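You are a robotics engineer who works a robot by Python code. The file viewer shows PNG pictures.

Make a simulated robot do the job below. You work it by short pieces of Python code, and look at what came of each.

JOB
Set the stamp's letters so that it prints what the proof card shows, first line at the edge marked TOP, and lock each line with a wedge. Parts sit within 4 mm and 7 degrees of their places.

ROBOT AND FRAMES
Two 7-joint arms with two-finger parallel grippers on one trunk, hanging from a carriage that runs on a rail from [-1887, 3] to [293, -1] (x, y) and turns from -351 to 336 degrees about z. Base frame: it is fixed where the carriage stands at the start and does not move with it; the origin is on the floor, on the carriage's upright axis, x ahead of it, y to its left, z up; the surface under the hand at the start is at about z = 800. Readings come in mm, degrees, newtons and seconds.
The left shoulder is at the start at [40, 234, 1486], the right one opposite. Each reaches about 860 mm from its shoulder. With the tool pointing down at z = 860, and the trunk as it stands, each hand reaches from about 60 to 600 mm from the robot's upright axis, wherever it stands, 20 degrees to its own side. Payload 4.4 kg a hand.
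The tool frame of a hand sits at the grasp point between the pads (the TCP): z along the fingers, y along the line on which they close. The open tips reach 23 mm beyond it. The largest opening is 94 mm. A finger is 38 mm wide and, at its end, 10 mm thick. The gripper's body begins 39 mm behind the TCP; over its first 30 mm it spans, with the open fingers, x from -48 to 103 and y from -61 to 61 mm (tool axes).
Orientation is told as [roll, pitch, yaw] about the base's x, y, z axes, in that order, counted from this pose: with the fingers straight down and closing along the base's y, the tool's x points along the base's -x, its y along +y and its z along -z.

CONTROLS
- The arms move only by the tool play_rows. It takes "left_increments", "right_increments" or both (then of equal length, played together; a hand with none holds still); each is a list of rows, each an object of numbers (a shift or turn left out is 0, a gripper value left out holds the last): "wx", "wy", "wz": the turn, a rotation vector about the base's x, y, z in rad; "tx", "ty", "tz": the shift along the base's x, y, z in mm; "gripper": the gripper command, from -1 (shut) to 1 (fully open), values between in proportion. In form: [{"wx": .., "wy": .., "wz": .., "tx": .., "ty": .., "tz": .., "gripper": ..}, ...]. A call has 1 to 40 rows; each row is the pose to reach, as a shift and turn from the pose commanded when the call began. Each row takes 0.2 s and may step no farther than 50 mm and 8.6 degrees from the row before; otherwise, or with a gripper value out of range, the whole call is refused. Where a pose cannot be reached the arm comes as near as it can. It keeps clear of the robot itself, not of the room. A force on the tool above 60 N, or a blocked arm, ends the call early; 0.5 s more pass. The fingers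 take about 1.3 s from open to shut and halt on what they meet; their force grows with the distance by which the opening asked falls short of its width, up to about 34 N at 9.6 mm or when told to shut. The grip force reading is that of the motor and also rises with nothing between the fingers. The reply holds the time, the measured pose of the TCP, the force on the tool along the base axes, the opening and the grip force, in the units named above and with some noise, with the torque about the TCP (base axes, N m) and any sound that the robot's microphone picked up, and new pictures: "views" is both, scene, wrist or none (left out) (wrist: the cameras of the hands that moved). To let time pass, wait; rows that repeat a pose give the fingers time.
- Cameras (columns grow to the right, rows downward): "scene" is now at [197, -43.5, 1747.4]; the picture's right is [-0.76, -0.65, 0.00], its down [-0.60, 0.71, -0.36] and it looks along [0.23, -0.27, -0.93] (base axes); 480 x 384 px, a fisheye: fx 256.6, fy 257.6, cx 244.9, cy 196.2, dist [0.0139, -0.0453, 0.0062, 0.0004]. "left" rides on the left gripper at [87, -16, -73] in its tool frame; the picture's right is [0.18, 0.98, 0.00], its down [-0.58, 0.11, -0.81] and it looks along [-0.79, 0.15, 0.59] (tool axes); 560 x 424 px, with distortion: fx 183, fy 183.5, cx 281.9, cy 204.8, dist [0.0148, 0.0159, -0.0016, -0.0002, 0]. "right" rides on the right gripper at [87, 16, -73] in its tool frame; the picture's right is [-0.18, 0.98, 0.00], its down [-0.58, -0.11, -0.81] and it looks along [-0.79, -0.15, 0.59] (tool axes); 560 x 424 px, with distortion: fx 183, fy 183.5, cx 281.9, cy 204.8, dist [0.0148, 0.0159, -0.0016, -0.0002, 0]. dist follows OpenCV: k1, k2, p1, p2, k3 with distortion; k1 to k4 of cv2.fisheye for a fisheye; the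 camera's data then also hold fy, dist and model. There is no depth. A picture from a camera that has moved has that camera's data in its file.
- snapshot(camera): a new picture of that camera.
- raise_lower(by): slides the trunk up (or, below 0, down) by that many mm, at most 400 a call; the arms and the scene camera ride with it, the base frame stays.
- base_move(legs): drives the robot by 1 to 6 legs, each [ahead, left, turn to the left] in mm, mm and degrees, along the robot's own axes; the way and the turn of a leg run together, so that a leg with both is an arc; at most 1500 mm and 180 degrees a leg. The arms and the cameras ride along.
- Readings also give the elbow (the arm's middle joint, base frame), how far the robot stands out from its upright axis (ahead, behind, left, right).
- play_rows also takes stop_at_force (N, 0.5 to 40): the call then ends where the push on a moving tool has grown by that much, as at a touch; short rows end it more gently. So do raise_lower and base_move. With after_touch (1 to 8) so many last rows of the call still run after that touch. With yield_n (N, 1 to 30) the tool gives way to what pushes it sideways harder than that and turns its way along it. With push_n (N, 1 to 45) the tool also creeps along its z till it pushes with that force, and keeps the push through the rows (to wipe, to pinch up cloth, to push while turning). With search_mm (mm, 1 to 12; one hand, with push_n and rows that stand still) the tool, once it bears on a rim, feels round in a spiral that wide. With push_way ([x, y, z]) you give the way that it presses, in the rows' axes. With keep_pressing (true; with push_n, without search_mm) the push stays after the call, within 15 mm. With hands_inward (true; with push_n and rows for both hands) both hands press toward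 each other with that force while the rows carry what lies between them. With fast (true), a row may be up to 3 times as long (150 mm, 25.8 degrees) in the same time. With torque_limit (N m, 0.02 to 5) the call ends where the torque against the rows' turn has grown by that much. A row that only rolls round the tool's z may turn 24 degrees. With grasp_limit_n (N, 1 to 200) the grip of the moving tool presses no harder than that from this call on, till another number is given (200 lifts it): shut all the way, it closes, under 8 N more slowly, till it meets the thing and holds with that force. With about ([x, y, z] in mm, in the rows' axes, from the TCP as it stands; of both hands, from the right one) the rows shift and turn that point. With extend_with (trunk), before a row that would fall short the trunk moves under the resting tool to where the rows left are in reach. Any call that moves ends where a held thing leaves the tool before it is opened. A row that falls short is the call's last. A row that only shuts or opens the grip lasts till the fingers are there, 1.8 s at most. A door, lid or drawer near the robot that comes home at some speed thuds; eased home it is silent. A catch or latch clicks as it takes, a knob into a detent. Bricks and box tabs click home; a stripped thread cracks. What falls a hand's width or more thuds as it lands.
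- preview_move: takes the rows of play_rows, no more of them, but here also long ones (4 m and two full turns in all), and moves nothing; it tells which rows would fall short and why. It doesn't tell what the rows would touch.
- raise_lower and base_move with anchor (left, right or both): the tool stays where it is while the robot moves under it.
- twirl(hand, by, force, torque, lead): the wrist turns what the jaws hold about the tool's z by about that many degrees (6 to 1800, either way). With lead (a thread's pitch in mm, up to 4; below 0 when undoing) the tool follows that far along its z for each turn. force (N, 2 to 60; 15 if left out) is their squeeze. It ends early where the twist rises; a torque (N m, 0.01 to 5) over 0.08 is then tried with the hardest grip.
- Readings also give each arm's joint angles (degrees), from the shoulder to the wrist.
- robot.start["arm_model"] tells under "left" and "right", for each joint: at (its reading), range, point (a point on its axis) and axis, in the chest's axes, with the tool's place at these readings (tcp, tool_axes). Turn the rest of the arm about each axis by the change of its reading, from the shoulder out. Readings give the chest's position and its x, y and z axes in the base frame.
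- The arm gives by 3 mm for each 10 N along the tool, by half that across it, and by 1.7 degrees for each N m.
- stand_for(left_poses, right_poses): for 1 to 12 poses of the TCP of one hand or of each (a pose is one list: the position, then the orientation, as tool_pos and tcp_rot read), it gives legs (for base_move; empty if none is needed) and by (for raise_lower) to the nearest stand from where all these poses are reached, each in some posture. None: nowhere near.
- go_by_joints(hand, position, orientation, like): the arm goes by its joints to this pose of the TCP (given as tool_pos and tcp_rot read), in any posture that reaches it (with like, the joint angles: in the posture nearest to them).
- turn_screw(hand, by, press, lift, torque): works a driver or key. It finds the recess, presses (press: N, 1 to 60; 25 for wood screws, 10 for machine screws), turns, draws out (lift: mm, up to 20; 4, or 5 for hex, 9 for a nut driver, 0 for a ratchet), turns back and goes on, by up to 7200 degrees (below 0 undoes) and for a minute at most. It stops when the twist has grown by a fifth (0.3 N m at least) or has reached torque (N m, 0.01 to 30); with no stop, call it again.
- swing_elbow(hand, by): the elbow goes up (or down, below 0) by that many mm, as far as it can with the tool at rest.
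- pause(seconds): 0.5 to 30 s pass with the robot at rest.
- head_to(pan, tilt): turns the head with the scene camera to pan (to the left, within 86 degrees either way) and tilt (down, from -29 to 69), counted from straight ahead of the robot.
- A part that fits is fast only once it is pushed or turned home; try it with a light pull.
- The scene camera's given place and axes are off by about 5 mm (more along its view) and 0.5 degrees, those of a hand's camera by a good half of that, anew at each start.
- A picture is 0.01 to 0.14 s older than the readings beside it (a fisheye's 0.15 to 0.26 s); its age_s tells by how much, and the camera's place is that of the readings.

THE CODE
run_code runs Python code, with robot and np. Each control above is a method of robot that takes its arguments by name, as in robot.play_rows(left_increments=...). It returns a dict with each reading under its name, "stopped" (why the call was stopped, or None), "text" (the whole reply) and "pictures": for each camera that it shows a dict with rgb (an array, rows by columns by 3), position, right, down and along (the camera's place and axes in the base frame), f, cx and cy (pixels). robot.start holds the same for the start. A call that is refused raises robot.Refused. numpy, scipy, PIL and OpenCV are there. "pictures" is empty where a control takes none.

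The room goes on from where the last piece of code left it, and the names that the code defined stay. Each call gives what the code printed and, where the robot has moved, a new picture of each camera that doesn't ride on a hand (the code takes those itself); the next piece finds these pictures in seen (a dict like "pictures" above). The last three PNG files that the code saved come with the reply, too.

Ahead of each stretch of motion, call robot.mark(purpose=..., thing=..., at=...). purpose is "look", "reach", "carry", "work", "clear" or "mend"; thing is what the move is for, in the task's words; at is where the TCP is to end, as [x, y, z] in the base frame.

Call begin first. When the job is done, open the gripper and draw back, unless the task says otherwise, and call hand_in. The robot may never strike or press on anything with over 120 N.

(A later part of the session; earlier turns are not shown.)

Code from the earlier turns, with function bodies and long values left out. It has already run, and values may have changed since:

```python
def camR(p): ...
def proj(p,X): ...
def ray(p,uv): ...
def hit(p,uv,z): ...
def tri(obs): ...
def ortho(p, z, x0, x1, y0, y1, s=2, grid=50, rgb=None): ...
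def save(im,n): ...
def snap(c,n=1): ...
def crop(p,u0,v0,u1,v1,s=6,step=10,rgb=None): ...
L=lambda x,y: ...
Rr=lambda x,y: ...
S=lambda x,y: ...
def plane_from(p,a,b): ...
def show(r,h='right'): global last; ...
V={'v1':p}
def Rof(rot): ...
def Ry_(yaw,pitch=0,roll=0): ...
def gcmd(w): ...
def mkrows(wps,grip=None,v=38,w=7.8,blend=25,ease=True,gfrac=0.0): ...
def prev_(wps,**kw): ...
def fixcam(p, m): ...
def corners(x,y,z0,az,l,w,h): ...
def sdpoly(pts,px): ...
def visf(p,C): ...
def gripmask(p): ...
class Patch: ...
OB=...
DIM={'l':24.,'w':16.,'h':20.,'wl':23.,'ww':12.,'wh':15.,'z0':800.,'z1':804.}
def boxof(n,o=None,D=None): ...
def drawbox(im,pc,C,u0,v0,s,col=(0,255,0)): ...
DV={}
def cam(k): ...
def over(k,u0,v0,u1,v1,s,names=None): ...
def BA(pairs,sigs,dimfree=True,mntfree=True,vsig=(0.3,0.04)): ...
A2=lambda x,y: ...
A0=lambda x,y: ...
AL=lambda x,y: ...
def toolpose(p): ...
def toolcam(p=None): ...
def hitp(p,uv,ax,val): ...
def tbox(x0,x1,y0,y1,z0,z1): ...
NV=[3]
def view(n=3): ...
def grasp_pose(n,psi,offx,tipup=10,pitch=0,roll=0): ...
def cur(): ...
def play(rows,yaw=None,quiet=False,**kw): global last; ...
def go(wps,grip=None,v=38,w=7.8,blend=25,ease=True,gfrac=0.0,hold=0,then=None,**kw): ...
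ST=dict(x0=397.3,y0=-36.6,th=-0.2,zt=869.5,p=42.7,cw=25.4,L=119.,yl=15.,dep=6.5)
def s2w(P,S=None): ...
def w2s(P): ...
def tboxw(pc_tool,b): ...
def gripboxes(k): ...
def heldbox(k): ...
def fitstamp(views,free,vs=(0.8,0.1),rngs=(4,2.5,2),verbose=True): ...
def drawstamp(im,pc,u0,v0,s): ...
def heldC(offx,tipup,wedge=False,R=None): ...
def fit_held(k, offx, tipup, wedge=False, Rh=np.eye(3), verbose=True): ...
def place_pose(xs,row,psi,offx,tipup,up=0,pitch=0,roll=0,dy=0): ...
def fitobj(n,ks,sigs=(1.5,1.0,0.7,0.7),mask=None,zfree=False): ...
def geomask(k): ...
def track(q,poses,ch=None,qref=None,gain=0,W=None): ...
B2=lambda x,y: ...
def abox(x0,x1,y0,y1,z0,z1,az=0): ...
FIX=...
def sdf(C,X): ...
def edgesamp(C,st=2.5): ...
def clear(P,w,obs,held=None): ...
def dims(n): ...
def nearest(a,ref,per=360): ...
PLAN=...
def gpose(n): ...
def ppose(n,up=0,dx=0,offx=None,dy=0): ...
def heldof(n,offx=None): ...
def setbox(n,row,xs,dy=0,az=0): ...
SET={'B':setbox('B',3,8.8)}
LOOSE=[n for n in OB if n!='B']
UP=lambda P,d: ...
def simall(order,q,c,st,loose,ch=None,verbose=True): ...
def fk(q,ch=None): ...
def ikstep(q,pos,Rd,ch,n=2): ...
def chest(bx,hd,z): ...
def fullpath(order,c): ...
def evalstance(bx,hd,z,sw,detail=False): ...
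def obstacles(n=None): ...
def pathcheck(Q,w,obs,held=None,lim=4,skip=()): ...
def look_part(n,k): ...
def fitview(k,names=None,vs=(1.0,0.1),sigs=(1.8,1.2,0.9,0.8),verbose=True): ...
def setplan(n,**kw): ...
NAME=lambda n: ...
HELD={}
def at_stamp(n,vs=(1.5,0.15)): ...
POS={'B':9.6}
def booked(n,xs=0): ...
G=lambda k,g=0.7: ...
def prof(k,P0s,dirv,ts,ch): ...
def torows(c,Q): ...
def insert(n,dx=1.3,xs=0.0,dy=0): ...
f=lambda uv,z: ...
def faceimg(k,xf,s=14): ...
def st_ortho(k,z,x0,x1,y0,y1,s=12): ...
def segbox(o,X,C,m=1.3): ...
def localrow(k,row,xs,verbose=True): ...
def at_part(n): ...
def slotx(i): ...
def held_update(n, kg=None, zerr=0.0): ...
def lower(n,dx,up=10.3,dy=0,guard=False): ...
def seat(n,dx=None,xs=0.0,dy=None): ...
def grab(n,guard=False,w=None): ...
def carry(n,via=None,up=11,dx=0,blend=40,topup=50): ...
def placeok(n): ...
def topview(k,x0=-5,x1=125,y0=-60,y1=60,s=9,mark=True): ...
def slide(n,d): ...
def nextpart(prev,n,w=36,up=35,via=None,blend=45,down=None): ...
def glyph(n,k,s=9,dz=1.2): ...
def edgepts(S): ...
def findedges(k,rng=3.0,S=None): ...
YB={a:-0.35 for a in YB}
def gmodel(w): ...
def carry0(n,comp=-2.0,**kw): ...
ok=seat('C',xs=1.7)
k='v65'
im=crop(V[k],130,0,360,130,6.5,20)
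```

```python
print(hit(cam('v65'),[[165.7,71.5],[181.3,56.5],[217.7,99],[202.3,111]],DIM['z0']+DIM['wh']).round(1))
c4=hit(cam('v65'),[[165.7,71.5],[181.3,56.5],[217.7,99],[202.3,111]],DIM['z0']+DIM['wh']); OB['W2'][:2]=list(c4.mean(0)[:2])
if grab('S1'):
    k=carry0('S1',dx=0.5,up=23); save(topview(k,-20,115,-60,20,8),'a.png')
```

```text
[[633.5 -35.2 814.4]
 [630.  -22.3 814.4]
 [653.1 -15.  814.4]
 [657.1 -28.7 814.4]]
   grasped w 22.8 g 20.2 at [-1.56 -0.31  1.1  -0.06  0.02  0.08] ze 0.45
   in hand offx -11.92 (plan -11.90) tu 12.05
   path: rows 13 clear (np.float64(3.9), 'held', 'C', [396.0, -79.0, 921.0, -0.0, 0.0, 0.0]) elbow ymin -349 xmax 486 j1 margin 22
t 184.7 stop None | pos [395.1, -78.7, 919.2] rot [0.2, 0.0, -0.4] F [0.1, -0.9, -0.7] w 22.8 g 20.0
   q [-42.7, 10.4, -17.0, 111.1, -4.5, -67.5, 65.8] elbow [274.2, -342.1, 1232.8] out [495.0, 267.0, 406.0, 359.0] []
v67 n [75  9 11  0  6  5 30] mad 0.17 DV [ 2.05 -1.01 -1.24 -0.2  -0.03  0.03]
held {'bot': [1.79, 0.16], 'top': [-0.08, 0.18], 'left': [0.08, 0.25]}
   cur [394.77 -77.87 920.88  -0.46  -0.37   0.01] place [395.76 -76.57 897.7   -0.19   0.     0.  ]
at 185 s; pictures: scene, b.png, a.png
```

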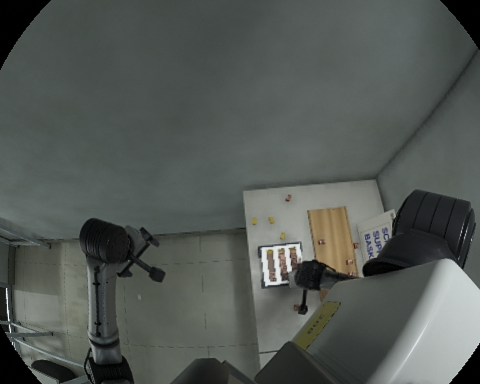

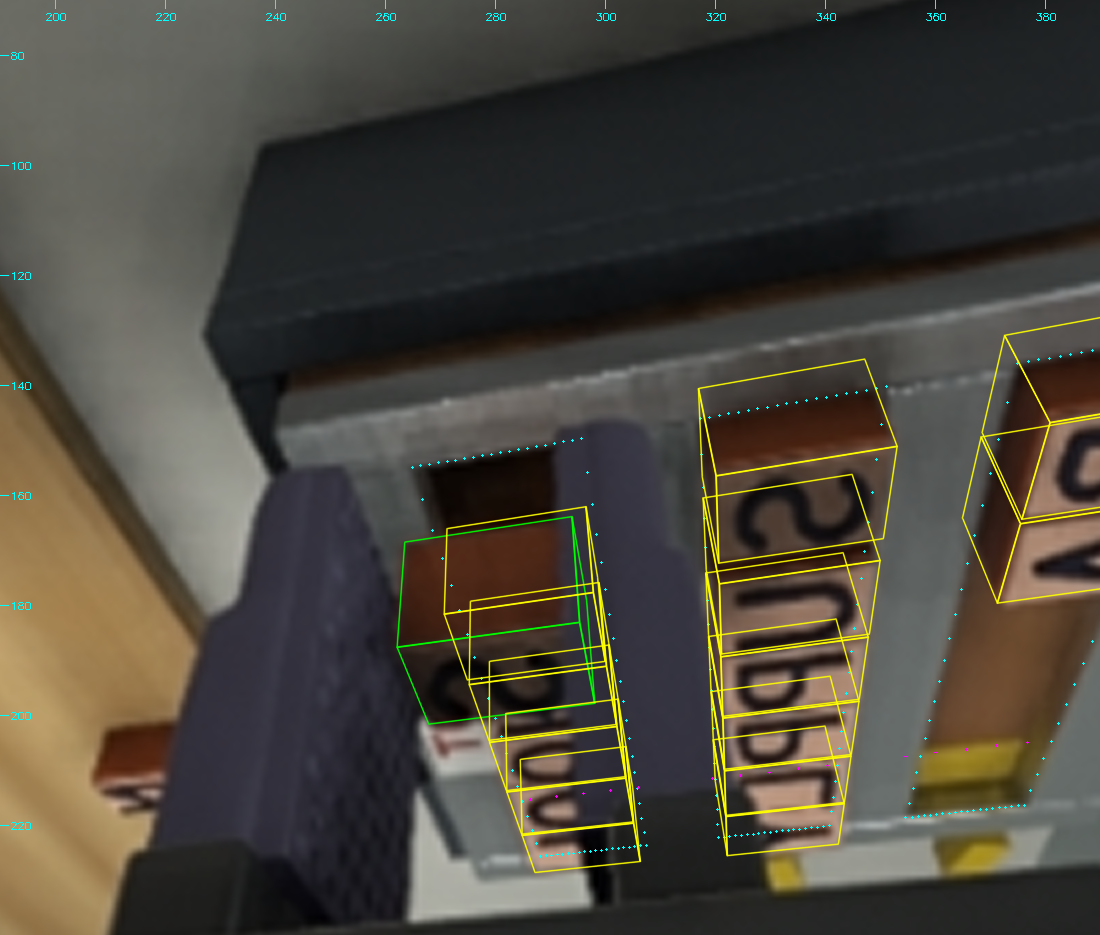

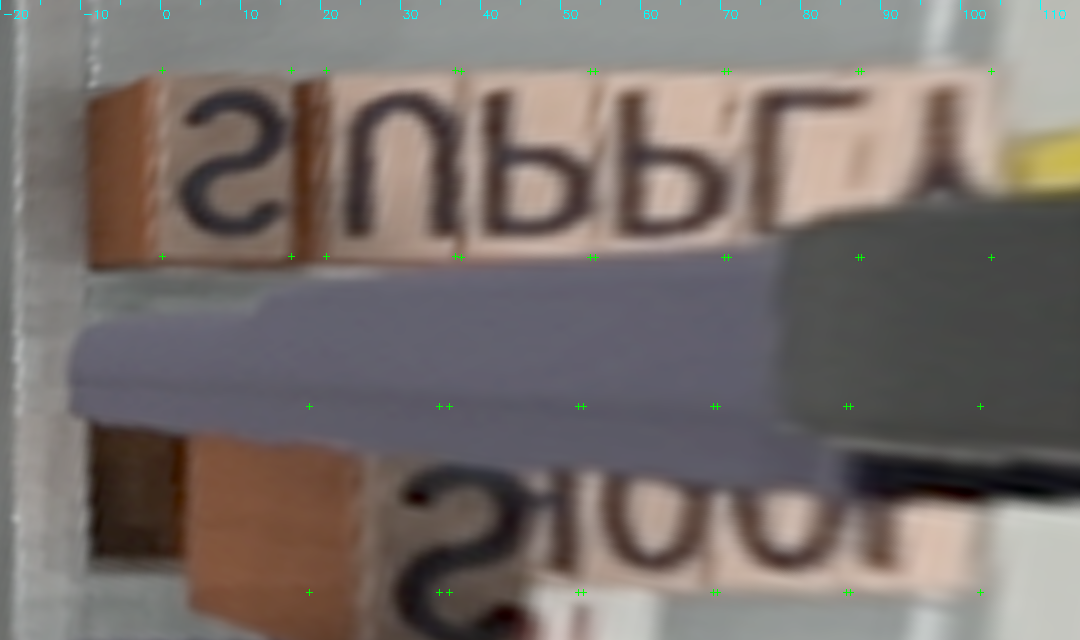

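```python
import inspect
print(cur())
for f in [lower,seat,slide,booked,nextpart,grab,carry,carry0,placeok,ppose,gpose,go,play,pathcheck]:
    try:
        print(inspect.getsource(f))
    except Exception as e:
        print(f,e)
print(PLAN); print(POS); print(ST)
```

```text
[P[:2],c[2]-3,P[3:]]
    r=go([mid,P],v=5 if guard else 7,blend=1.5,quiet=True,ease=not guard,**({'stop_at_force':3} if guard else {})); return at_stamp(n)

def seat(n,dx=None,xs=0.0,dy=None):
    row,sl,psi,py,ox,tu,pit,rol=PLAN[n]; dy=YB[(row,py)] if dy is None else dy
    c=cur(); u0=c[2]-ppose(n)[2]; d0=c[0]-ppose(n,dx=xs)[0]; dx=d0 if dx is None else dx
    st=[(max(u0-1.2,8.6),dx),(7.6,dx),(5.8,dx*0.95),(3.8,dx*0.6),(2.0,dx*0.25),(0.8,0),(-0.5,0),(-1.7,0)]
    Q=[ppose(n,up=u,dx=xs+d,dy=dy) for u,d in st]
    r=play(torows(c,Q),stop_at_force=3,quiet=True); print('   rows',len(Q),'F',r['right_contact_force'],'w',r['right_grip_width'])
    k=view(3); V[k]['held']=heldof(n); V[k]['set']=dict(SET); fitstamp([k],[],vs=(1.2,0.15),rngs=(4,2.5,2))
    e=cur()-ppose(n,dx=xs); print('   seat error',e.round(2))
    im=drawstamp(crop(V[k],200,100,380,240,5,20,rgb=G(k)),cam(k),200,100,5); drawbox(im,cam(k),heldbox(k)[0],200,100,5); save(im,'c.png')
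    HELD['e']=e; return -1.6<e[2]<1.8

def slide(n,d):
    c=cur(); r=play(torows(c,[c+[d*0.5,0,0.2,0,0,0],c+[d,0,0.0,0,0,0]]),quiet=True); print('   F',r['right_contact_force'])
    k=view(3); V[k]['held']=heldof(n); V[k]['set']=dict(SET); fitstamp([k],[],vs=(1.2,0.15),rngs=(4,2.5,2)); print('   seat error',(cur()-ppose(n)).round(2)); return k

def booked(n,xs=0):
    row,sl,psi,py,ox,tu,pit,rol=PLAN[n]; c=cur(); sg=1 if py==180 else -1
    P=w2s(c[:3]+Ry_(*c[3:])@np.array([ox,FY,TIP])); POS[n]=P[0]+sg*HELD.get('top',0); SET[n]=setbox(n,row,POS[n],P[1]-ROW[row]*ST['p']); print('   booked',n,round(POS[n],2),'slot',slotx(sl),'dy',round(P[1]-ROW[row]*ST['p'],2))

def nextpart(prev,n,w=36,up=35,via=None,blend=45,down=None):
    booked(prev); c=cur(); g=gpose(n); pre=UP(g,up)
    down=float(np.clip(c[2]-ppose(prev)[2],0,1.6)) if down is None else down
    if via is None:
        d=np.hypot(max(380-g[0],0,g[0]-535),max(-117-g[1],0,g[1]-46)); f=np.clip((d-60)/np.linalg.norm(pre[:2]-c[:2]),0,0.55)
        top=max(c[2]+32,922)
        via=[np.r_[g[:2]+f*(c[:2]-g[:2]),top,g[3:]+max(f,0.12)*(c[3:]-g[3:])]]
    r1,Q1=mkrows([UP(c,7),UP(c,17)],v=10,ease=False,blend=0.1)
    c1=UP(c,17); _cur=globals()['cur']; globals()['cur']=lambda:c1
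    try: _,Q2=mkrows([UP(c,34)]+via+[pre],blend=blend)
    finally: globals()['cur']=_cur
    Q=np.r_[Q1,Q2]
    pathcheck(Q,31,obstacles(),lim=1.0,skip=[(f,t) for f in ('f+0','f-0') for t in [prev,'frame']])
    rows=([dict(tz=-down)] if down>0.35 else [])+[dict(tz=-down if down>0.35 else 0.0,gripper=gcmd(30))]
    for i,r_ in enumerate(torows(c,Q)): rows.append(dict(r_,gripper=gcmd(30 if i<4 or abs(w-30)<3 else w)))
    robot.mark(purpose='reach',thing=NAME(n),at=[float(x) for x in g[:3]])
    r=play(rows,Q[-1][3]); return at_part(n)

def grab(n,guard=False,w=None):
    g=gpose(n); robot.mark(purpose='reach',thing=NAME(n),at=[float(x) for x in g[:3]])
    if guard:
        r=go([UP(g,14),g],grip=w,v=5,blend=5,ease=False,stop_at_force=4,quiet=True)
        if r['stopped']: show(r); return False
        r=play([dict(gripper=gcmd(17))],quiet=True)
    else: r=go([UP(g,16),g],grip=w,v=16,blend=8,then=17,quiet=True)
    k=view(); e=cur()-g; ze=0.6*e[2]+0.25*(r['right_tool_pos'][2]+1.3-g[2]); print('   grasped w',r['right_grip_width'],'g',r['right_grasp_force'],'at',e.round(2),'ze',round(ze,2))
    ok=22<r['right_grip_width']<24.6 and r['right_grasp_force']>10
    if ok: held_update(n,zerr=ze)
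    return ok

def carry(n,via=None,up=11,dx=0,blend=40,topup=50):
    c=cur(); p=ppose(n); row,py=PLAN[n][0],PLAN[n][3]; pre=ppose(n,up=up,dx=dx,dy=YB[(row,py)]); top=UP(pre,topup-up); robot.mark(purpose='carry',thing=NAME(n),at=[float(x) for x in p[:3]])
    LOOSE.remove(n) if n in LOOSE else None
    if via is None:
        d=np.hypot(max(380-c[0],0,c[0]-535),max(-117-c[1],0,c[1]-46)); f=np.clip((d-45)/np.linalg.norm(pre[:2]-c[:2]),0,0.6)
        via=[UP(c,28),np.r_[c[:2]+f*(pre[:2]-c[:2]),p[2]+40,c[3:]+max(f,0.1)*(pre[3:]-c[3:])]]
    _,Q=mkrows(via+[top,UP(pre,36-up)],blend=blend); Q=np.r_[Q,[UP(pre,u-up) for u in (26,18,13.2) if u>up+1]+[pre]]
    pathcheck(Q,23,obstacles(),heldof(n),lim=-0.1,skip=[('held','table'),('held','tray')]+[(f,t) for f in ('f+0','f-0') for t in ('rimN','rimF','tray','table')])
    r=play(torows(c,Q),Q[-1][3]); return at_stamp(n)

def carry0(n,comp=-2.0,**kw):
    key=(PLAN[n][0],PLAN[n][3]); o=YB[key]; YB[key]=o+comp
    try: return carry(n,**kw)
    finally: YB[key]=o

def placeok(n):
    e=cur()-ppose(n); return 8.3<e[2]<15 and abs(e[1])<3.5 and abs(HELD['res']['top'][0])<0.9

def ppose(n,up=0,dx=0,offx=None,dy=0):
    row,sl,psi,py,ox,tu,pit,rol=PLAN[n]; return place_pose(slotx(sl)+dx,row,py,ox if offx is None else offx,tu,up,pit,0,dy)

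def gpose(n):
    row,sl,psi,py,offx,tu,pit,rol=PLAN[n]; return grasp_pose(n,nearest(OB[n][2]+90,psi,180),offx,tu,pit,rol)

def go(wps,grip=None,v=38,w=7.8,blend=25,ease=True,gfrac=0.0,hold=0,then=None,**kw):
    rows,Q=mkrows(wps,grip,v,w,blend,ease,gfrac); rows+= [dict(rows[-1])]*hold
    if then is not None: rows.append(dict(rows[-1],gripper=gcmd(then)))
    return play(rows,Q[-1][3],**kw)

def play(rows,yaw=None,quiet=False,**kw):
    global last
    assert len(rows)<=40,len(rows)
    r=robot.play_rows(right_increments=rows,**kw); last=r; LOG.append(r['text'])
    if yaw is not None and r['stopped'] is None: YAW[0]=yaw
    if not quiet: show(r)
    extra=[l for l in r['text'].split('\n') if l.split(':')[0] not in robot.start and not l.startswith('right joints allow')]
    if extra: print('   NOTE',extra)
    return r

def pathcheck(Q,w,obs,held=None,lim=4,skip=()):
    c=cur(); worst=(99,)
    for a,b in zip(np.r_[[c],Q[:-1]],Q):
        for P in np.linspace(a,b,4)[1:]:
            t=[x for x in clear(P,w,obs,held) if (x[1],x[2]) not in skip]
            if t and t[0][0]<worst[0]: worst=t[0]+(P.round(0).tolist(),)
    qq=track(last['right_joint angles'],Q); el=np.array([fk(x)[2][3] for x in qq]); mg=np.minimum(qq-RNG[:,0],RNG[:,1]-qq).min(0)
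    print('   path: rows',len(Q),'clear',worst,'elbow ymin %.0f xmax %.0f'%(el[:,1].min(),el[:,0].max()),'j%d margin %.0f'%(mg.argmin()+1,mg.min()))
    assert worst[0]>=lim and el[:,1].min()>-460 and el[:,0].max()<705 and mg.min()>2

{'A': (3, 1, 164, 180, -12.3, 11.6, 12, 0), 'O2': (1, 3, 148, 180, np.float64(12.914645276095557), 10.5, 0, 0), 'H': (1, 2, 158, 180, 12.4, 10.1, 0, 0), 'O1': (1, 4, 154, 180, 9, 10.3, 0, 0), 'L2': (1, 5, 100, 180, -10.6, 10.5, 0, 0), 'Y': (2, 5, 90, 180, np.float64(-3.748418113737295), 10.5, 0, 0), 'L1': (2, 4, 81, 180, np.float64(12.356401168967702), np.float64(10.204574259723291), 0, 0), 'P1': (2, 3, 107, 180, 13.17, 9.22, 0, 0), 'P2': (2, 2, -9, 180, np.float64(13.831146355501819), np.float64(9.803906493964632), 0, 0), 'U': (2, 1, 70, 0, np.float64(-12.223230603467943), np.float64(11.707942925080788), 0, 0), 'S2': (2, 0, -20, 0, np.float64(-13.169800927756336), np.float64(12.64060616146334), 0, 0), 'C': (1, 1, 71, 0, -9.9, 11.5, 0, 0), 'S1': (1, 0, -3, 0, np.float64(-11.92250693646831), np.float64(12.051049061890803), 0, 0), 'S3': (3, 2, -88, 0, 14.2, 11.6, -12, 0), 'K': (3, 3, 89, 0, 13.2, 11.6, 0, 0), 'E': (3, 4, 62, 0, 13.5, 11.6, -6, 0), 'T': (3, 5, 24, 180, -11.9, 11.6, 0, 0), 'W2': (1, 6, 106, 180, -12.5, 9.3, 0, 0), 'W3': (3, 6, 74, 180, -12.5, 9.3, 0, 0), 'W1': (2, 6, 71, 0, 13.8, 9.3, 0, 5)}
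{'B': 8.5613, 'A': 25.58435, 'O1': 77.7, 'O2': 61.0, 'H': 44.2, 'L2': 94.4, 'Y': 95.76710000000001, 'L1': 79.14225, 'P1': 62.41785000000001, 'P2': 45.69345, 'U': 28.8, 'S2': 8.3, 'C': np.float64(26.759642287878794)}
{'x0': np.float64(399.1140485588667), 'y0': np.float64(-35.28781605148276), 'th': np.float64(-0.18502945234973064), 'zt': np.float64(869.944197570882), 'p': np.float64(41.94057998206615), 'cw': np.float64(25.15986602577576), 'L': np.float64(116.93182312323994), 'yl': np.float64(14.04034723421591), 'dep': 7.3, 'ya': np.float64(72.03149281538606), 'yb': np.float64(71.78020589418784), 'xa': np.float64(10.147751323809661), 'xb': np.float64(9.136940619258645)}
at 185 s; pictures: none, as the robot has not moved
```

```python
print(cur())
print(YB,HELD.keys(), list(V.keys())[-3:])
k='v67'
save(topview(k,-15,125,-75,75,7),'a.png')
```

```text
[394.76640273 -77.86921677 920.87933119  -0.45674571  -0.37135074   0.01053091]
{(1, 180): -0.35, (2, 180): -0.35, (3, 180): -0.35, (1, 0): -0.35, (2, 0): -0.35, (3, 0): -0.35} dict_keys(['res', 'e', 'k', 'dx']) ['v65', 'v66', 'v67']
at 185 s; pictures: a.png
```

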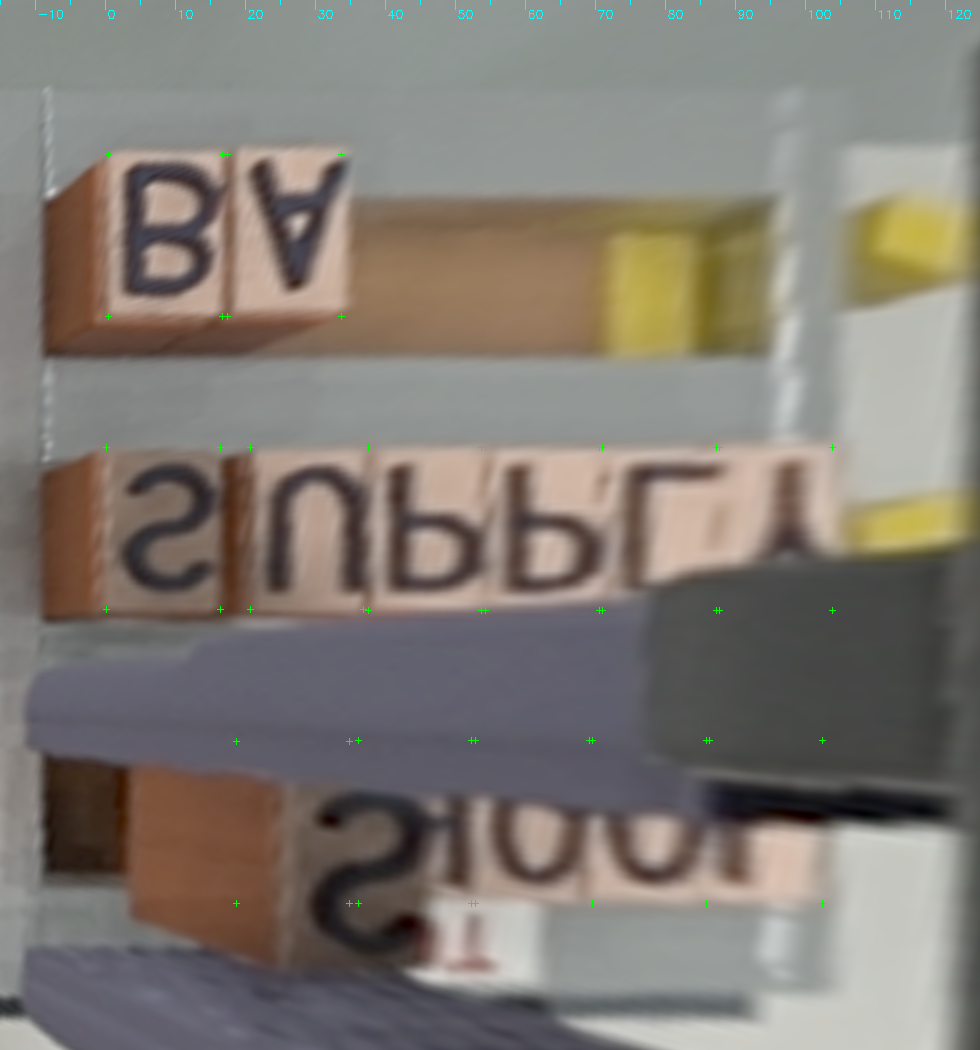

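```python
print((cur()-ppose('S1')).round(2))
robot.mark(purpose='carry',thing=NAME('S1'),at=[float(x) for x in ppose('S1')[:3]])
k=lower('S1',0.2,dy=-0.35,guard=True)
print(last['stopped'],last['right_contact_force'],(cur()-ppose('S1')).round(2))
```

```text
[-0.99 -1.3  23.18 -0.27 -0.37  0.01]
v68 n [60 10  0  0  2  2 24] mad 0.09 DV [ 1.26 -0.5  -1.8  -0.01  0.05 -0.13]
held {'bot': [2.91, 0.2], 'top': [0.01, 0.18], 'left': [0.12, 0.27]}
   cur [397.57 -75.78 906.77   0.19   0.39   0.05] place [395.76 -76.57 897.7   -0.19   0.     0.  ]
None [-0.4, 0.8, -0.4] [1.81 0.78 9.08 0.38 0.39 0.05]
at 186 s; pictures: scene, b.png
```

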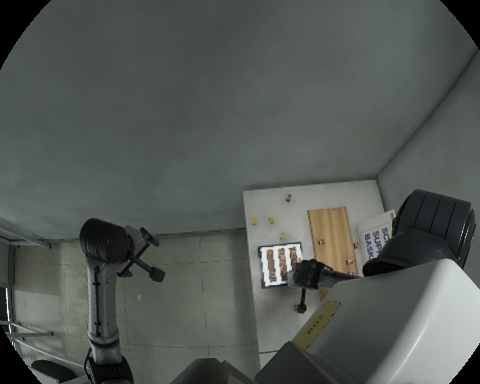

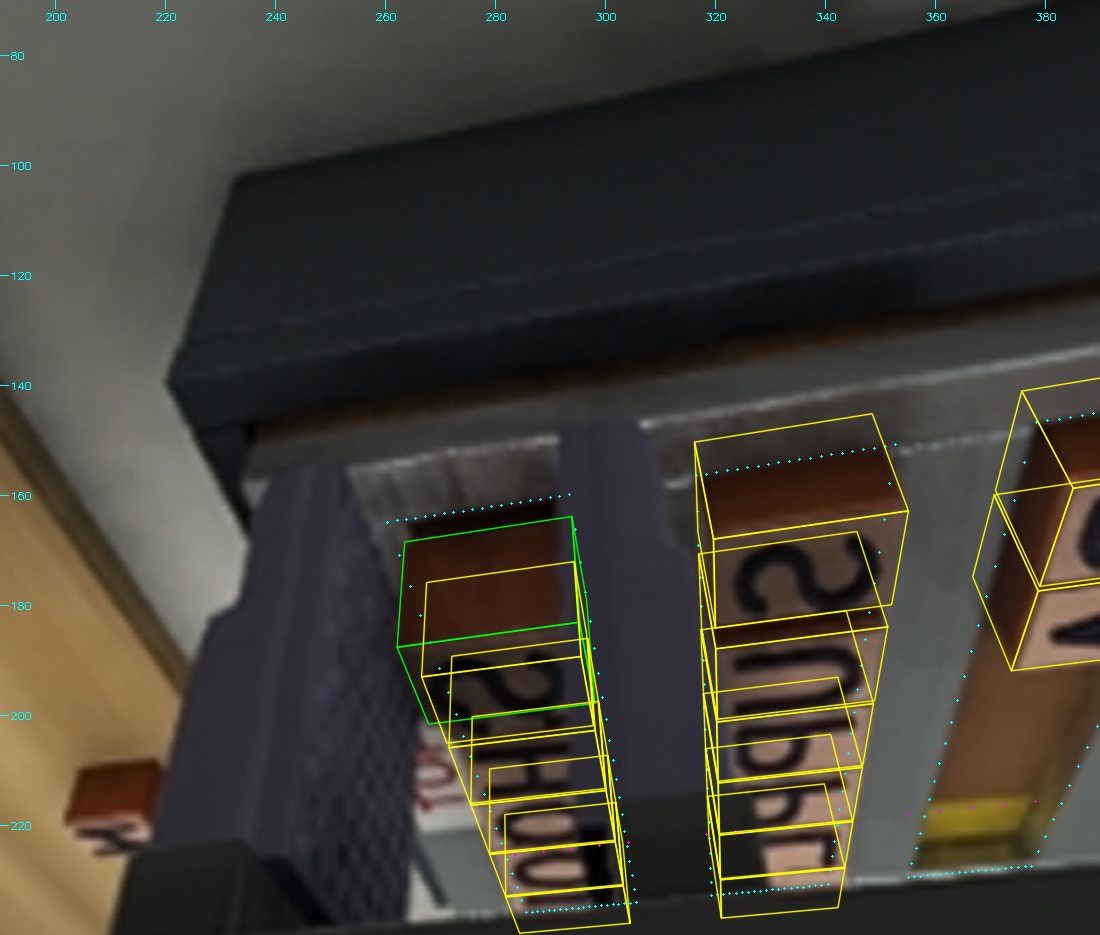

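```python
ok=seat('S1',dx=0.9,xs=0.1); print(ok,last['stopped'])
```

```text
rows 8 F [-0.4, 0.7, -0.1] w 22.8
v69 n [42  0  0  0  0  3 23] mad 0.05 DV [ 0.84 -0.83 -0.38  0.02  0.08 -0.17]
   seat error [ 0.3  -0.24 -0.96 -0.06 -0.11 -0.01]
True None
at 188 s; pictures: scene, c.png
```

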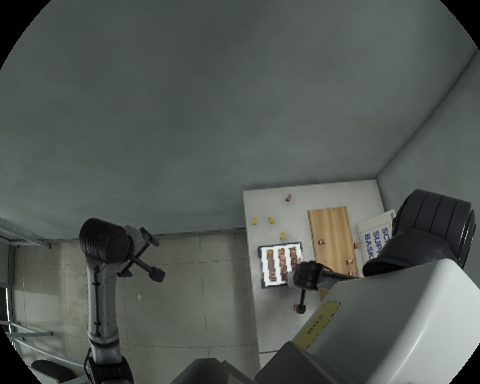

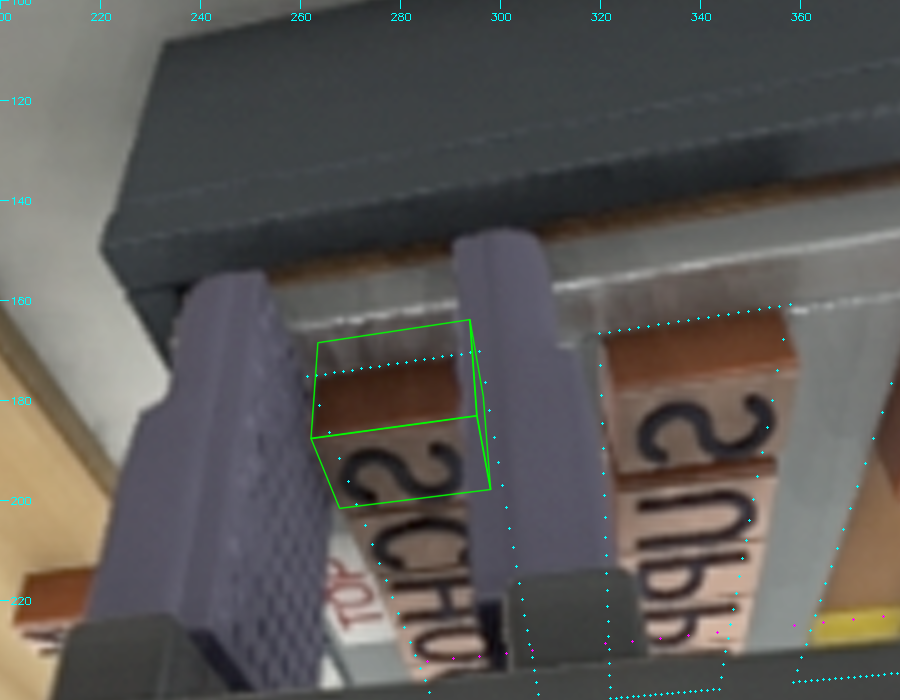

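```python
n='S3'
print(OB[n],LOOSE)
g=gpose(n); print(g.round(2))
print([(float(a),b,c) for a,b,c in clear(g,30,obstacles(n))[:8]])
for up in (10,20,35,60): print(up,[(float(a),b,c) for a,b,c in clear(UP(g,up),30,obstacles(n))[:3]])
print(FIX.keys() if hasattr(FIX,'keys') else FIX)
print(ppose(n).round(2))
```

```text
[np.float64(495.09115467532905), np.float64(-358.50273621802796), np.float64(1.6151097629809534), 0] ['N', 'F', 'R', 'G', 'S3', 'E', 'W1', 'W2', 'W3', 'K', 'T']
[ 496.   -367.59  835.79  -88.38  -12.      0.  ]
[(1.3, 'f-0', 'card'), (2.3, 'f+0', 'card'), (4.0, 'f+0', 'rimF'), (4.5, 'f+0', 'tray'), (5.4, 'f-0', 'rimF'), (5.9, 'f-0', 'tray'), (7.7, 'f+0', 'table'), (7.7, 'f-0', 'table')]
10 [(6.3, 'f-0', 'card'), (6.7, 'f+0', 'rimF'), (7.3, 'f+0', 'card')]
20 [(11.3, 'f-0', 'card'), (12.3, 'f+0', 'card'), (14.9, 'f+0', 'rimF')]
35 []
60 []
dict_keys(['table', 'tray', 'rimN', 'rimF', 'holder', 'frame', 'card', 'wallx', 'wally', 'pens'])
[450.86   7.14 899.69  -0.19 -12.     0.  ]
at 188 s; pictures: none, as the robot has not moved
```

```python
P=np.array([495,-358.5,810.])
L=[]
for k in V:
    try:
        c=cam(k); uv=proj(c,P[None])[0]
        if 10<uv[0]<V[k]['rgb'].shape[1]-10 and 10<uv[1]<V[k]['rgb'].shape[0]-10: L.append((round(float(np.linalg.norm(np.array(c['position'])-P))),k,uv.round(0).tolist(),np.round(c['position']).tolist()))
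    except Exception as e: pass
L.sort(); 
for l in L[:12]: print(l)
print(FIX['card'].round(1)); print(FIX['rimF'].round(1)); print(FIX['tray'].round(1))
```

```text
(370, 'v2', [509.0, 49.0], [687.0, -182.0, 1072.0])
(377, 'v63', [96.0, 210.0], [328.0, -59.0, 967.0])
(377, 'v64', [96.0, 210.0], [329.0, -59.0, 967.0])
(386, 'v62', [107.0, 207.0], [320.0, -58.0, 977.0])
(386, 'v69', [110.0, 217.0], [309.0, -58.0, 966.0])
(390, 'v68', [110.0, 211.0], [311.0, -58.0, 977.0])
(397, 'v67', [120.0, 205.0], [307.0, -59.0, 990.0])
(411, 'v54', [69.0, 214.0], [328.0, -17.0, 966.0])
(420, 'v59', [85.0, 220.0], [308.0, -16.0, 966.0])
(421, 'v53', [79.0, 209.0], [319.0, -14.0, 978.0])
(425, 'v58', [89.0, 214.0], [308.0, -15.0, 977.0])
(431, 'v57', [90.0, 206.0], [309.0, -14.0, 990.0])
[[ 322.  -392.7  793.7]
 [ 590.  -392.7  793.7]
 [ 590.  -384.   798.7]
 [ 322.  -384.   798.7]
 [ 322.  -487.6  958.9]
 [ 590.  -487.6  958.9]
 [ 590.  -479.   963.9]
 [ 322.  -479.   963.9]]
[[ 248.  -345.2  798. ]
 [ 667.  -348.8  798. ]
 [ 667.  -342.8  798. ]
 [ 248.  -339.2  798. ]
 [ 248.  -345.2  812.5]
 [ 667.  -348.8  812.5]
 [ 667.  -342.8  812.5]
 [ 248.  -339.2  812.5]]
[[ 247.3 -345.5  798. ]
 [ 666.2 -349.1  798. ]
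 [ 667.7 -178.3  798. ]
 [ 248.8 -174.7  798. ]
 [ 247.3 -345.5  809.2]
 [ 666.2 -349.1  809.2]
 [ 667.7 -178.3  809.2]
 [ 248.8 -174.7  809.2]]
at 188 s; pictures: none, as the robot has not moved
```

```python
setplan('S3',offx=13.2)
k=nextpart('S1','S3',w=31,down=0,up=35)
```

```text
booked S1 9.14 slot 8.7 dy -0.26
   path: rows 15 clear (np.float64(4.7), 'f+0', 'S2', [396.0, -77.0, 900.0, -0.0, -0.0, -0.0]) elbow ymin -372 xmax 283 j1 margin 12
t 191.7 stop None | pos [496.9, -367.8, 868.8] rot [-0.3, -11.6, -88.7] F [-0.2, -0.6, 0.5] w 30.1 g 0.1
   q [-46.0, 5.0, 28.8, 89.3, 16.0, -54.7, 104.1] elbow [256.1, -346.2, 1244.9] out [495.0, 289.0, 406.0, 511.0] []
v70 DV [ 0.41 -0.02 -0.9   0.32 -0.18 -0.14] {'F': [-0.2, -0.4, 0.5], 'R': [0.9, -0.2, 1.2], 'S3': [0.1, -1.1, 1.4]}
   raw z 870.07 cur [ 497.65 -367.91  869.87  -88.75  -11.39   -0.44] grasp [ 496.32 -367.68  835.58  -86.97  -12.      0.  ] 
   clear [(0.6, 'f-0', 'card'), (2.4, 'f+0', 'card'), (3.5, 'f+0', 'rimF')]
at 192 s; pictures: scene, a.png
```

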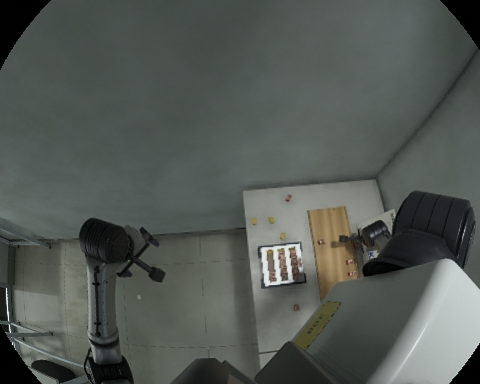

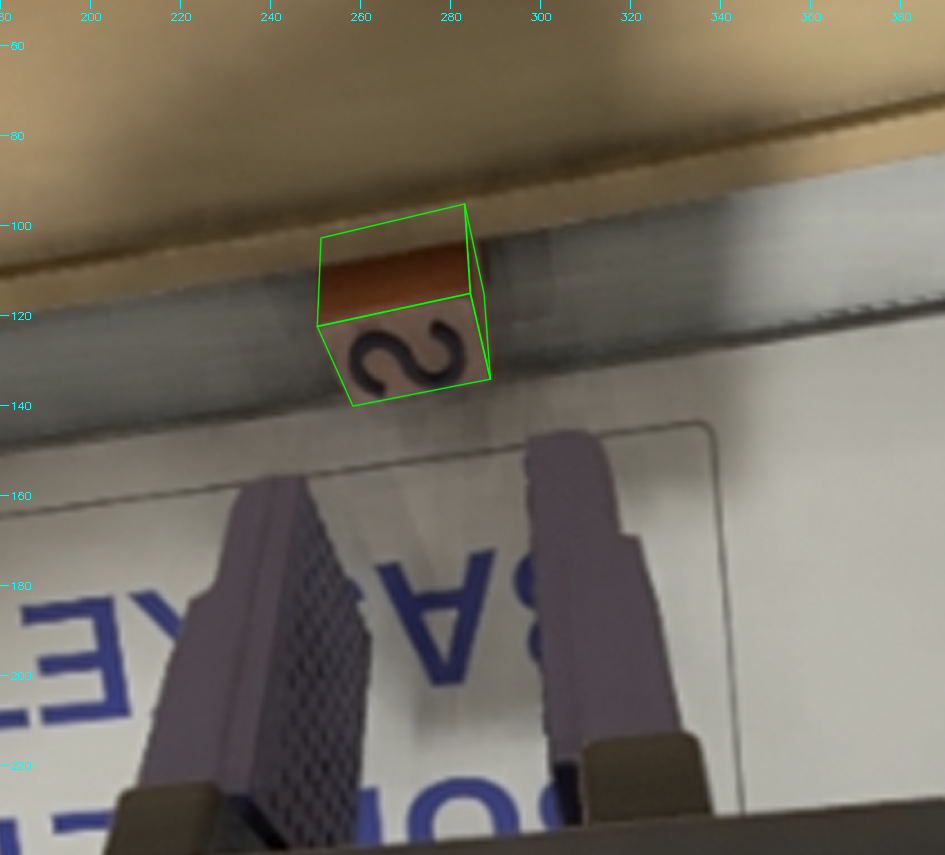

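```python
k='v70'
c=cam(k)
im=crop(V[k],140,60,440,240,3.6,20,rgb=G(k,0.7))
for m in ['card','rimF']: drawbox(im,c,FIX[m],140,60,3.6,(255,0,0) if m=='card' else (0,255,255))
save(im,'a.png')
g=V[k]['rgb'].astype(float).mean(2)
for u in (190,210,230,310,330,350,370):
    # foot of card: darkest line
    v0=int(149-(u-180)*32/210); col=g[v0-6:v0+6,u-1:u+2].mean(1); j=col.argmin(); 
    v1=int(119-(u-180)*35/210); col2=V[k]['rgb'][v1-5:v1+6,u-1:u+2].astype(float).mean(1); d=np.diff(col2[:,2]-col2[:,0]); j2=d.argmax()
    print(u,v0-6+j,hit(c,[u,v0-6+j],798.7).round(1),'| rim',v1-5+j2+0.5,hit(c,[u,v1-5+j2+0.5],812.5).round(1), col.round(0))
```

```text
190 147 [[ 415.5 -383.3  798.7]] | rim 118.5 [[ 442.7 -346.3  812.5]] [57. 57. 56. 52. 49. 47. 33. 36. 45. 71. 83. 82.]
210 144 [[ 434.8 -383.3  798.7]] | rim 115.5 [[ 456.9 -346.5  812.5]] [58. 55. 53. 49. 44. 41. 36. 38. 48. 65. 81. 83.]
230 142 [[ 453.2 -384.4  798.7]] | rim 112.5 [[ 470.8 -346.7  812.5]] [57. 56. 55. 49. 47. 44. 32. 28. 35. 48. 66. 69.]
310 129 [[ 524.1 -383.7  798.7]] | rim 98.5 [[ 523.5 -346.8  812.5]] [49. 49. 49. 44. 39. 37. 33. 34. 37. 44. 68. 72.]
330 126 [[ 540.6 -384.   798.7]] | rim 95.5 [[ 535.7 -347.3  812.5]] [52. 52. 50. 45. 40. 38. 33. 35. 36. 45. 66. 74.]
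350 124 [[ 556.7 -385.3  798.7]] | rim 91.5 [[ 547.6 -347.2  812.5]] [112. 108. 102.  97.  93.  80.  53.  37.  39.  61. 119. 123.]
370 121 [[ 572.3 -385.6  798.7]] | rim 87.5 [[ 559.  -347.1  812.5]] [136. 131. 128. 123.  97.  87.  45.  33.  45.  90. 136. 138.]
at 192 s; pictures: a.png
```

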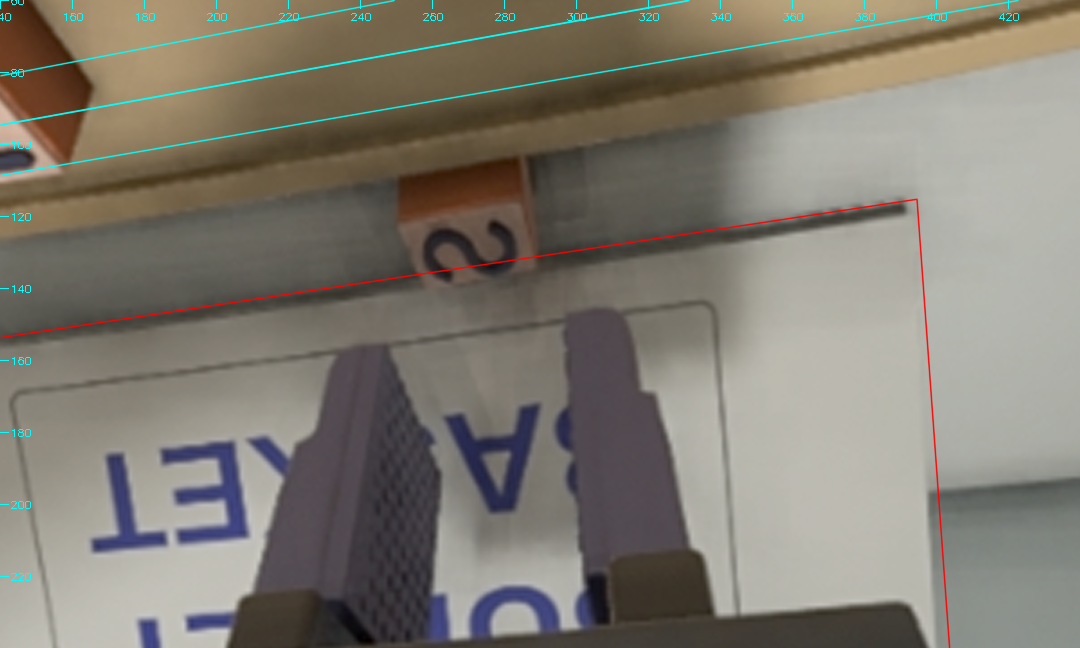

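```python
n='S3'; print(OB[n])
for pit in (-12,-14):
  for ox in (11,12,13):
    for tu in (11.8,12.6):
        g=grasp_pose(n,-88,ox,tu,pit,0); t=clear(g,30,obstacles(n))
        pp=place_pose(slotx(2),3,0,ox,tu,0,pit,0,0); t2=clear(pp,23,obstacles(n))
        print(pit,ox,tu,[(float(a),b,c) for a,b,c in t[:3]],'| place',[(float(a),b,c) for a,b,c in t2[:3]])
```

```text
[np.float64(495.2401773465955), np.float64(-359.5992259862966), np.float64(3.02887391136496), 0]
-12 11 11.8 [(1.7, 'f+0', 'rimF'), (2.4, 'f+0', 'tray'), (2.7, 'f-0', 'card')] | place [(-0.6, 'f-0', 'A'), (-0.0, 'f+0', 'frame'), (-0.0, 'f-0', 'frame')]
-12 11 12.6 [(2.1, 'f+0', 'rimF'), (2.4, 'f+0', 'tray'), (3.1, 'f-0', 'card')] | place [(-0.6, 'f-0', 'A'), (0.4, 'f+0', 'A'), (0.8, 'f+0', 'frame')]
-12 12 11.8 [(2.0, 'f-0', 'card'), (2.7, 'f+0', 'rimF'), (3.2, 'f+0', 'card')] | place [(-0.6, 'f-0', 'A'), (0.2, 'f+0', 'frame'), (0.2, 'f-0', 'frame')]
-12 12 12.6 [(2.4, 'f-0', 'card'), (3.0, 'f+0', 'rimF'), (3.3, 'f+0', 'tray')] | place [(-0.6, 'f-0', 'A'), (0.4, 'f+0', 'A'), (1.0, 'f+0', 'frame')]
-12 13 11.8 [(1.2, 'f-0', 'card'), (2.4, 'f+0', 'card'), (3.7, 'f+0', 'rimF')] | place [(0.3, 'f-0', 'A'), (0.4, 'f+0', 'frame'), (0.4, 'f-0', 'frame')]
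-12 13 12.6 [(1.6, 'f-0', 'card'), (2.8, 'f+0', 'card'), (4.0, 'f+0', 'rimF')] | place [(0.4, 'f-0', 'A'), (0.6, 'f+0', 'A'), (1.2, 'f+0', 'frame')]
-14 11 11.8 [(1.6, 'f+0', 'rimF'), (2.2, 'f+0', 'tray'), (3.3, 'f-0', 'card')] | place [(-0.6, 'f-0', 'A'), (-0.3, 'f+0', 'frame'), (-0.3, 'f-0', 'frame')]
-14 11 12.6 [(1.8, 'f+0', 'rimF'), (2.4, 'f+0', 'tray'), (3.5, 'f-0', 'rimF')] | place [(-0.6, 'f-0', 'A'), (0.4, 'f+0', 'A'), (0.5, 'f+0', 'frame')]
-14 12 11.8 [(2.6, 'f+0', 'rimF'), (2.6, 'f-0', 'card'), (3.1, 'f+0', 'tray')] | place [(-0.6, 'f-0', 'A'), (-0.1, 'f+0', 'frame'), (-0.1, 'f-0', 'frame')]
-14 12 12.6 [(2.8, 'f+0', 'rimF'), (3.0, 'f-0', 'card'), (3.4, 'f+0', 'tray')] | place [(-0.6, 'f-0', 'A'), (0.4, 'f+0', 'A'), (0.7, 'f+0', 'frame')]
-14 13 11.8 [(1.9, 'f-0', 'card'), (3.1, 'f+0', 'card'), (3.6, 'f+0', 'rimF')] | place [(-0.1, 'f-0', 'A'), (0.2, 'f+0', 'frame'), (0.2, 'f-0', 'frame')]
-14 13 12.6 [(2.3, 'f-0', 'card'), (3.5, 'f+0', 'card'), (3.8, 'f+0', 'rimF')] | place [(0.1, 'f-0', 'A'), (0.4, 'f+0', 'A'), (1.0, 'f+0', 'frame')]
at 192 s; pictures: none, as the robot has not moved
```

```python
setplan('S3',offx=12.2,tu=12.4,pit=-13)
print(gpose('S3').round(2),[(float(a),b,c) for a,b,c in clear(gpose('S3'),30,obstacles('S3'))[:3]])
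ok=grab('S3',guard=True); print(ok,last['stopped'],last['right_contact_force'])
k='v%d'%(NV[0]-1); V[k]['held']=heldof('S3')
im=crop(V[k],190,70,390,240,5,20,rgb=G(k,0.7)); drawbox(im,cam(k),heldbox(k)[0],190,70,5); save(im,'a.png')
```

```text
[ 496.24 -366.27  836.3   -86.97  -13.      0.  ] [(2.1, 'f-0', 'card'), (2.6, 'f+0', 'rimF'), (3.1, 'f+0', 'tray')]
   NOTE ['left_mean force: [0.0, -0.09, 0.13]', 'right_mean force: [-0.05, -0.01, 0.22]']
   grasped w 23.3 g 20.5 at [-0.51 -0.67  0.63  0.22 -0.61  0.18] ze 0.73
   in hand offx 13.18 (plan 12.20) tu 13.13
True None [0.1, 0.2, -0.5]
at 194 s; pictures: scene, a.png
```

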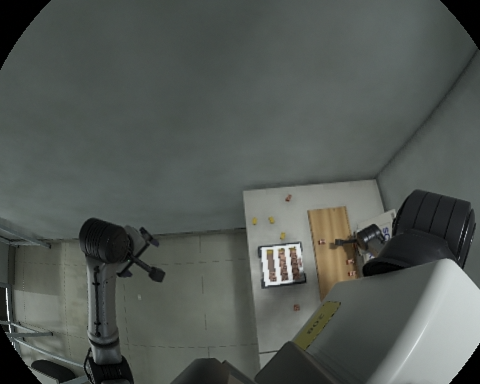

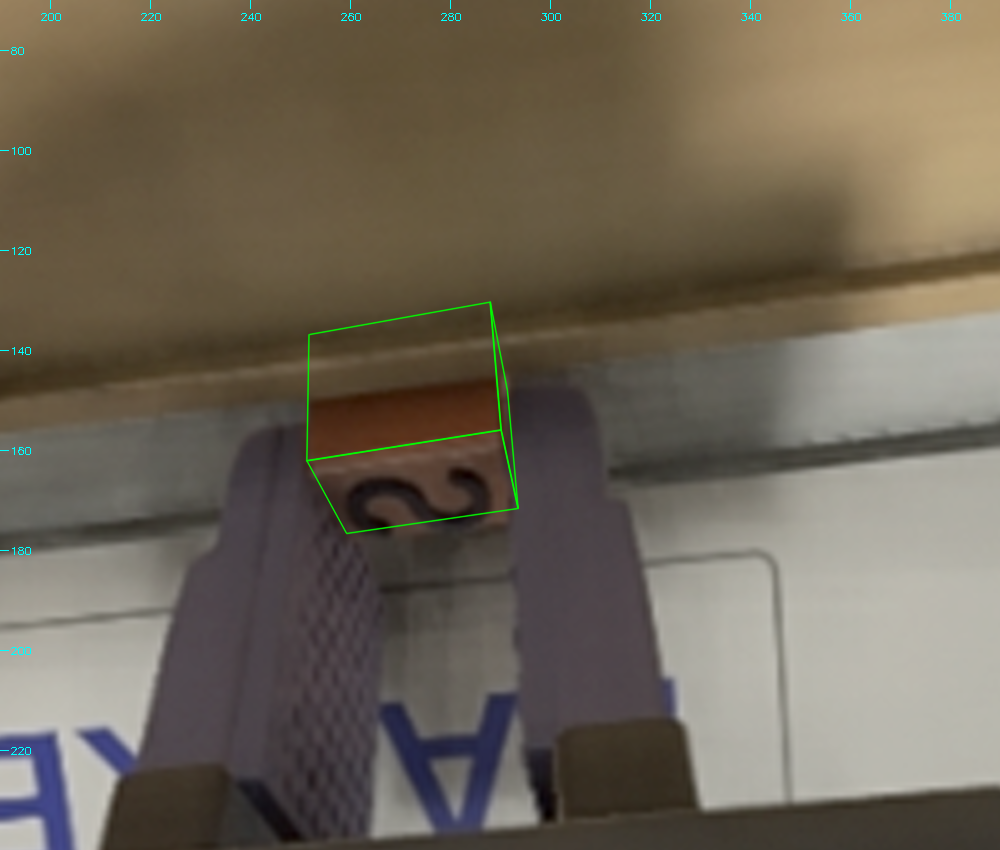

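```python
k=carry0('S3',comp=-1.0,dx=4.5,up=11.5); print((cur()-ppose('S3')).round(2),placeok('S3'))
```

```text
path: rows 18 clear (np.float64(3.4), 'held', 'rimF', [496.0, -367.0, 842.0, -87.0, -14.0, 0.0]) elbow ymin -341 xmax 293 j1 margin 17
t 198.2 stop None | pos [452.6, 7.2, 911.2] rot [0.0, -12.7, 0.1] F [0.3, -0.7, 0.7] w 23.1 g 20.5
   q [-31.0, 4.6, -19.7, 104.3, -19.0, -68.6, 69.3] elbow [290.6, -270.1, 1191.1] out [495.0, 203.0, 406.0, 316.0] []
v72 n [13  0  7  0  4 11 28] mad 0.11 DV [ 1.63 -0.01  0.87  0.04 -0.17  0.07]
held {'bot': [-3.12, 0.04], 'top': [0.31, 0.24], 'left': [0.1, 0.28]}
   cur [454.33   6.7  912.74  -0.02 -12.81   0.12] place [449.42   7.14 901.15  -0.19 -13.     0.  ]
[ 4.92 -0.44 11.59  0.16  0.19  0.12] True
at 198 s; pictures: scene, b.png
```

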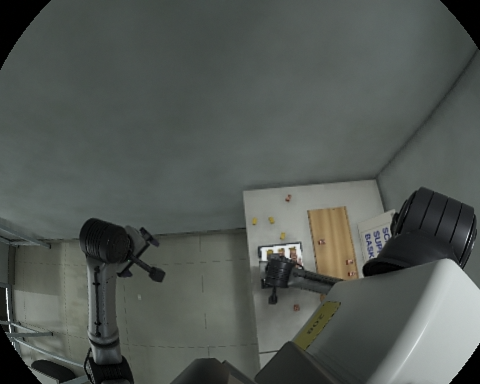

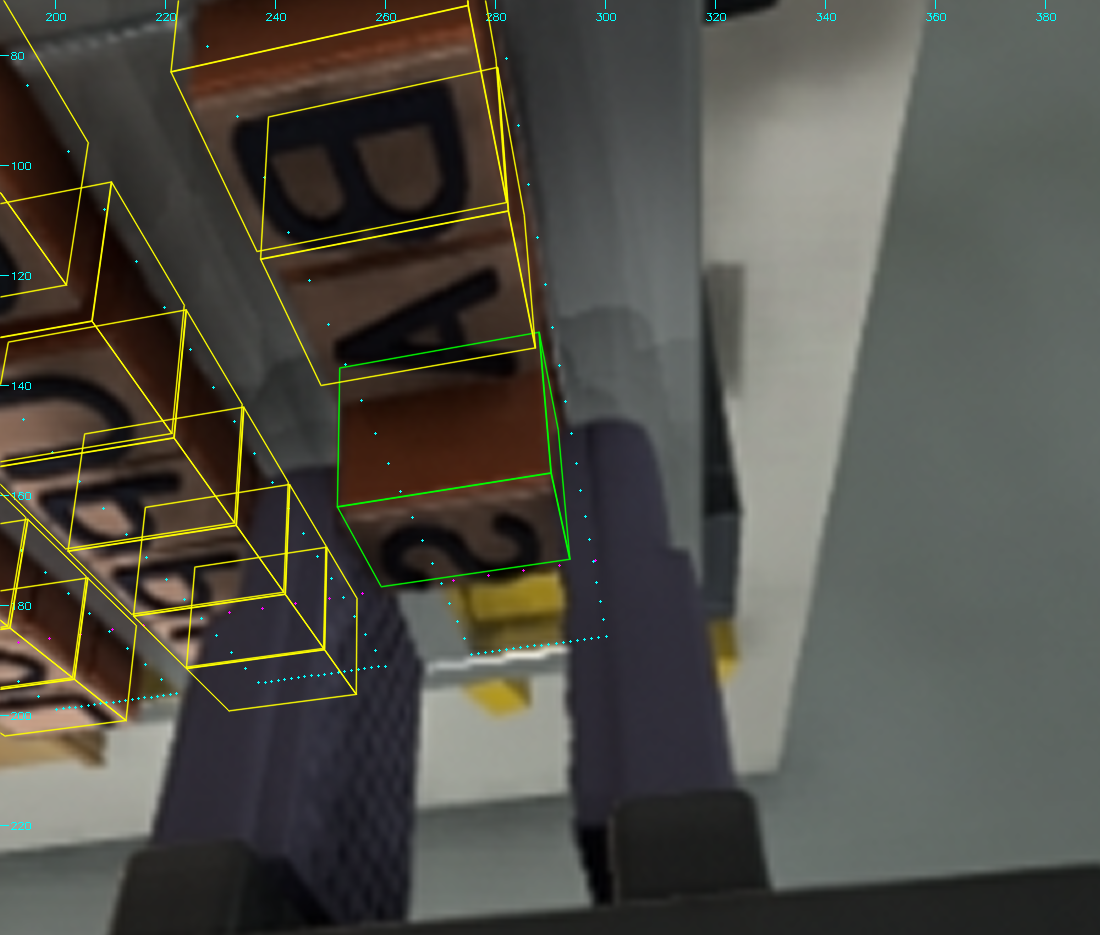

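```python
k='v72'
im=drawstamp(crop(V[k],150,10,370,220,5,20,rgb=G(k,0.55)),cam(k),150,10,5); save(im,'a.png')
save(topview(k,-15,125,-10,75,8),'b.png')
```

```text
at 198 s; pictures: a.png, b.png
```

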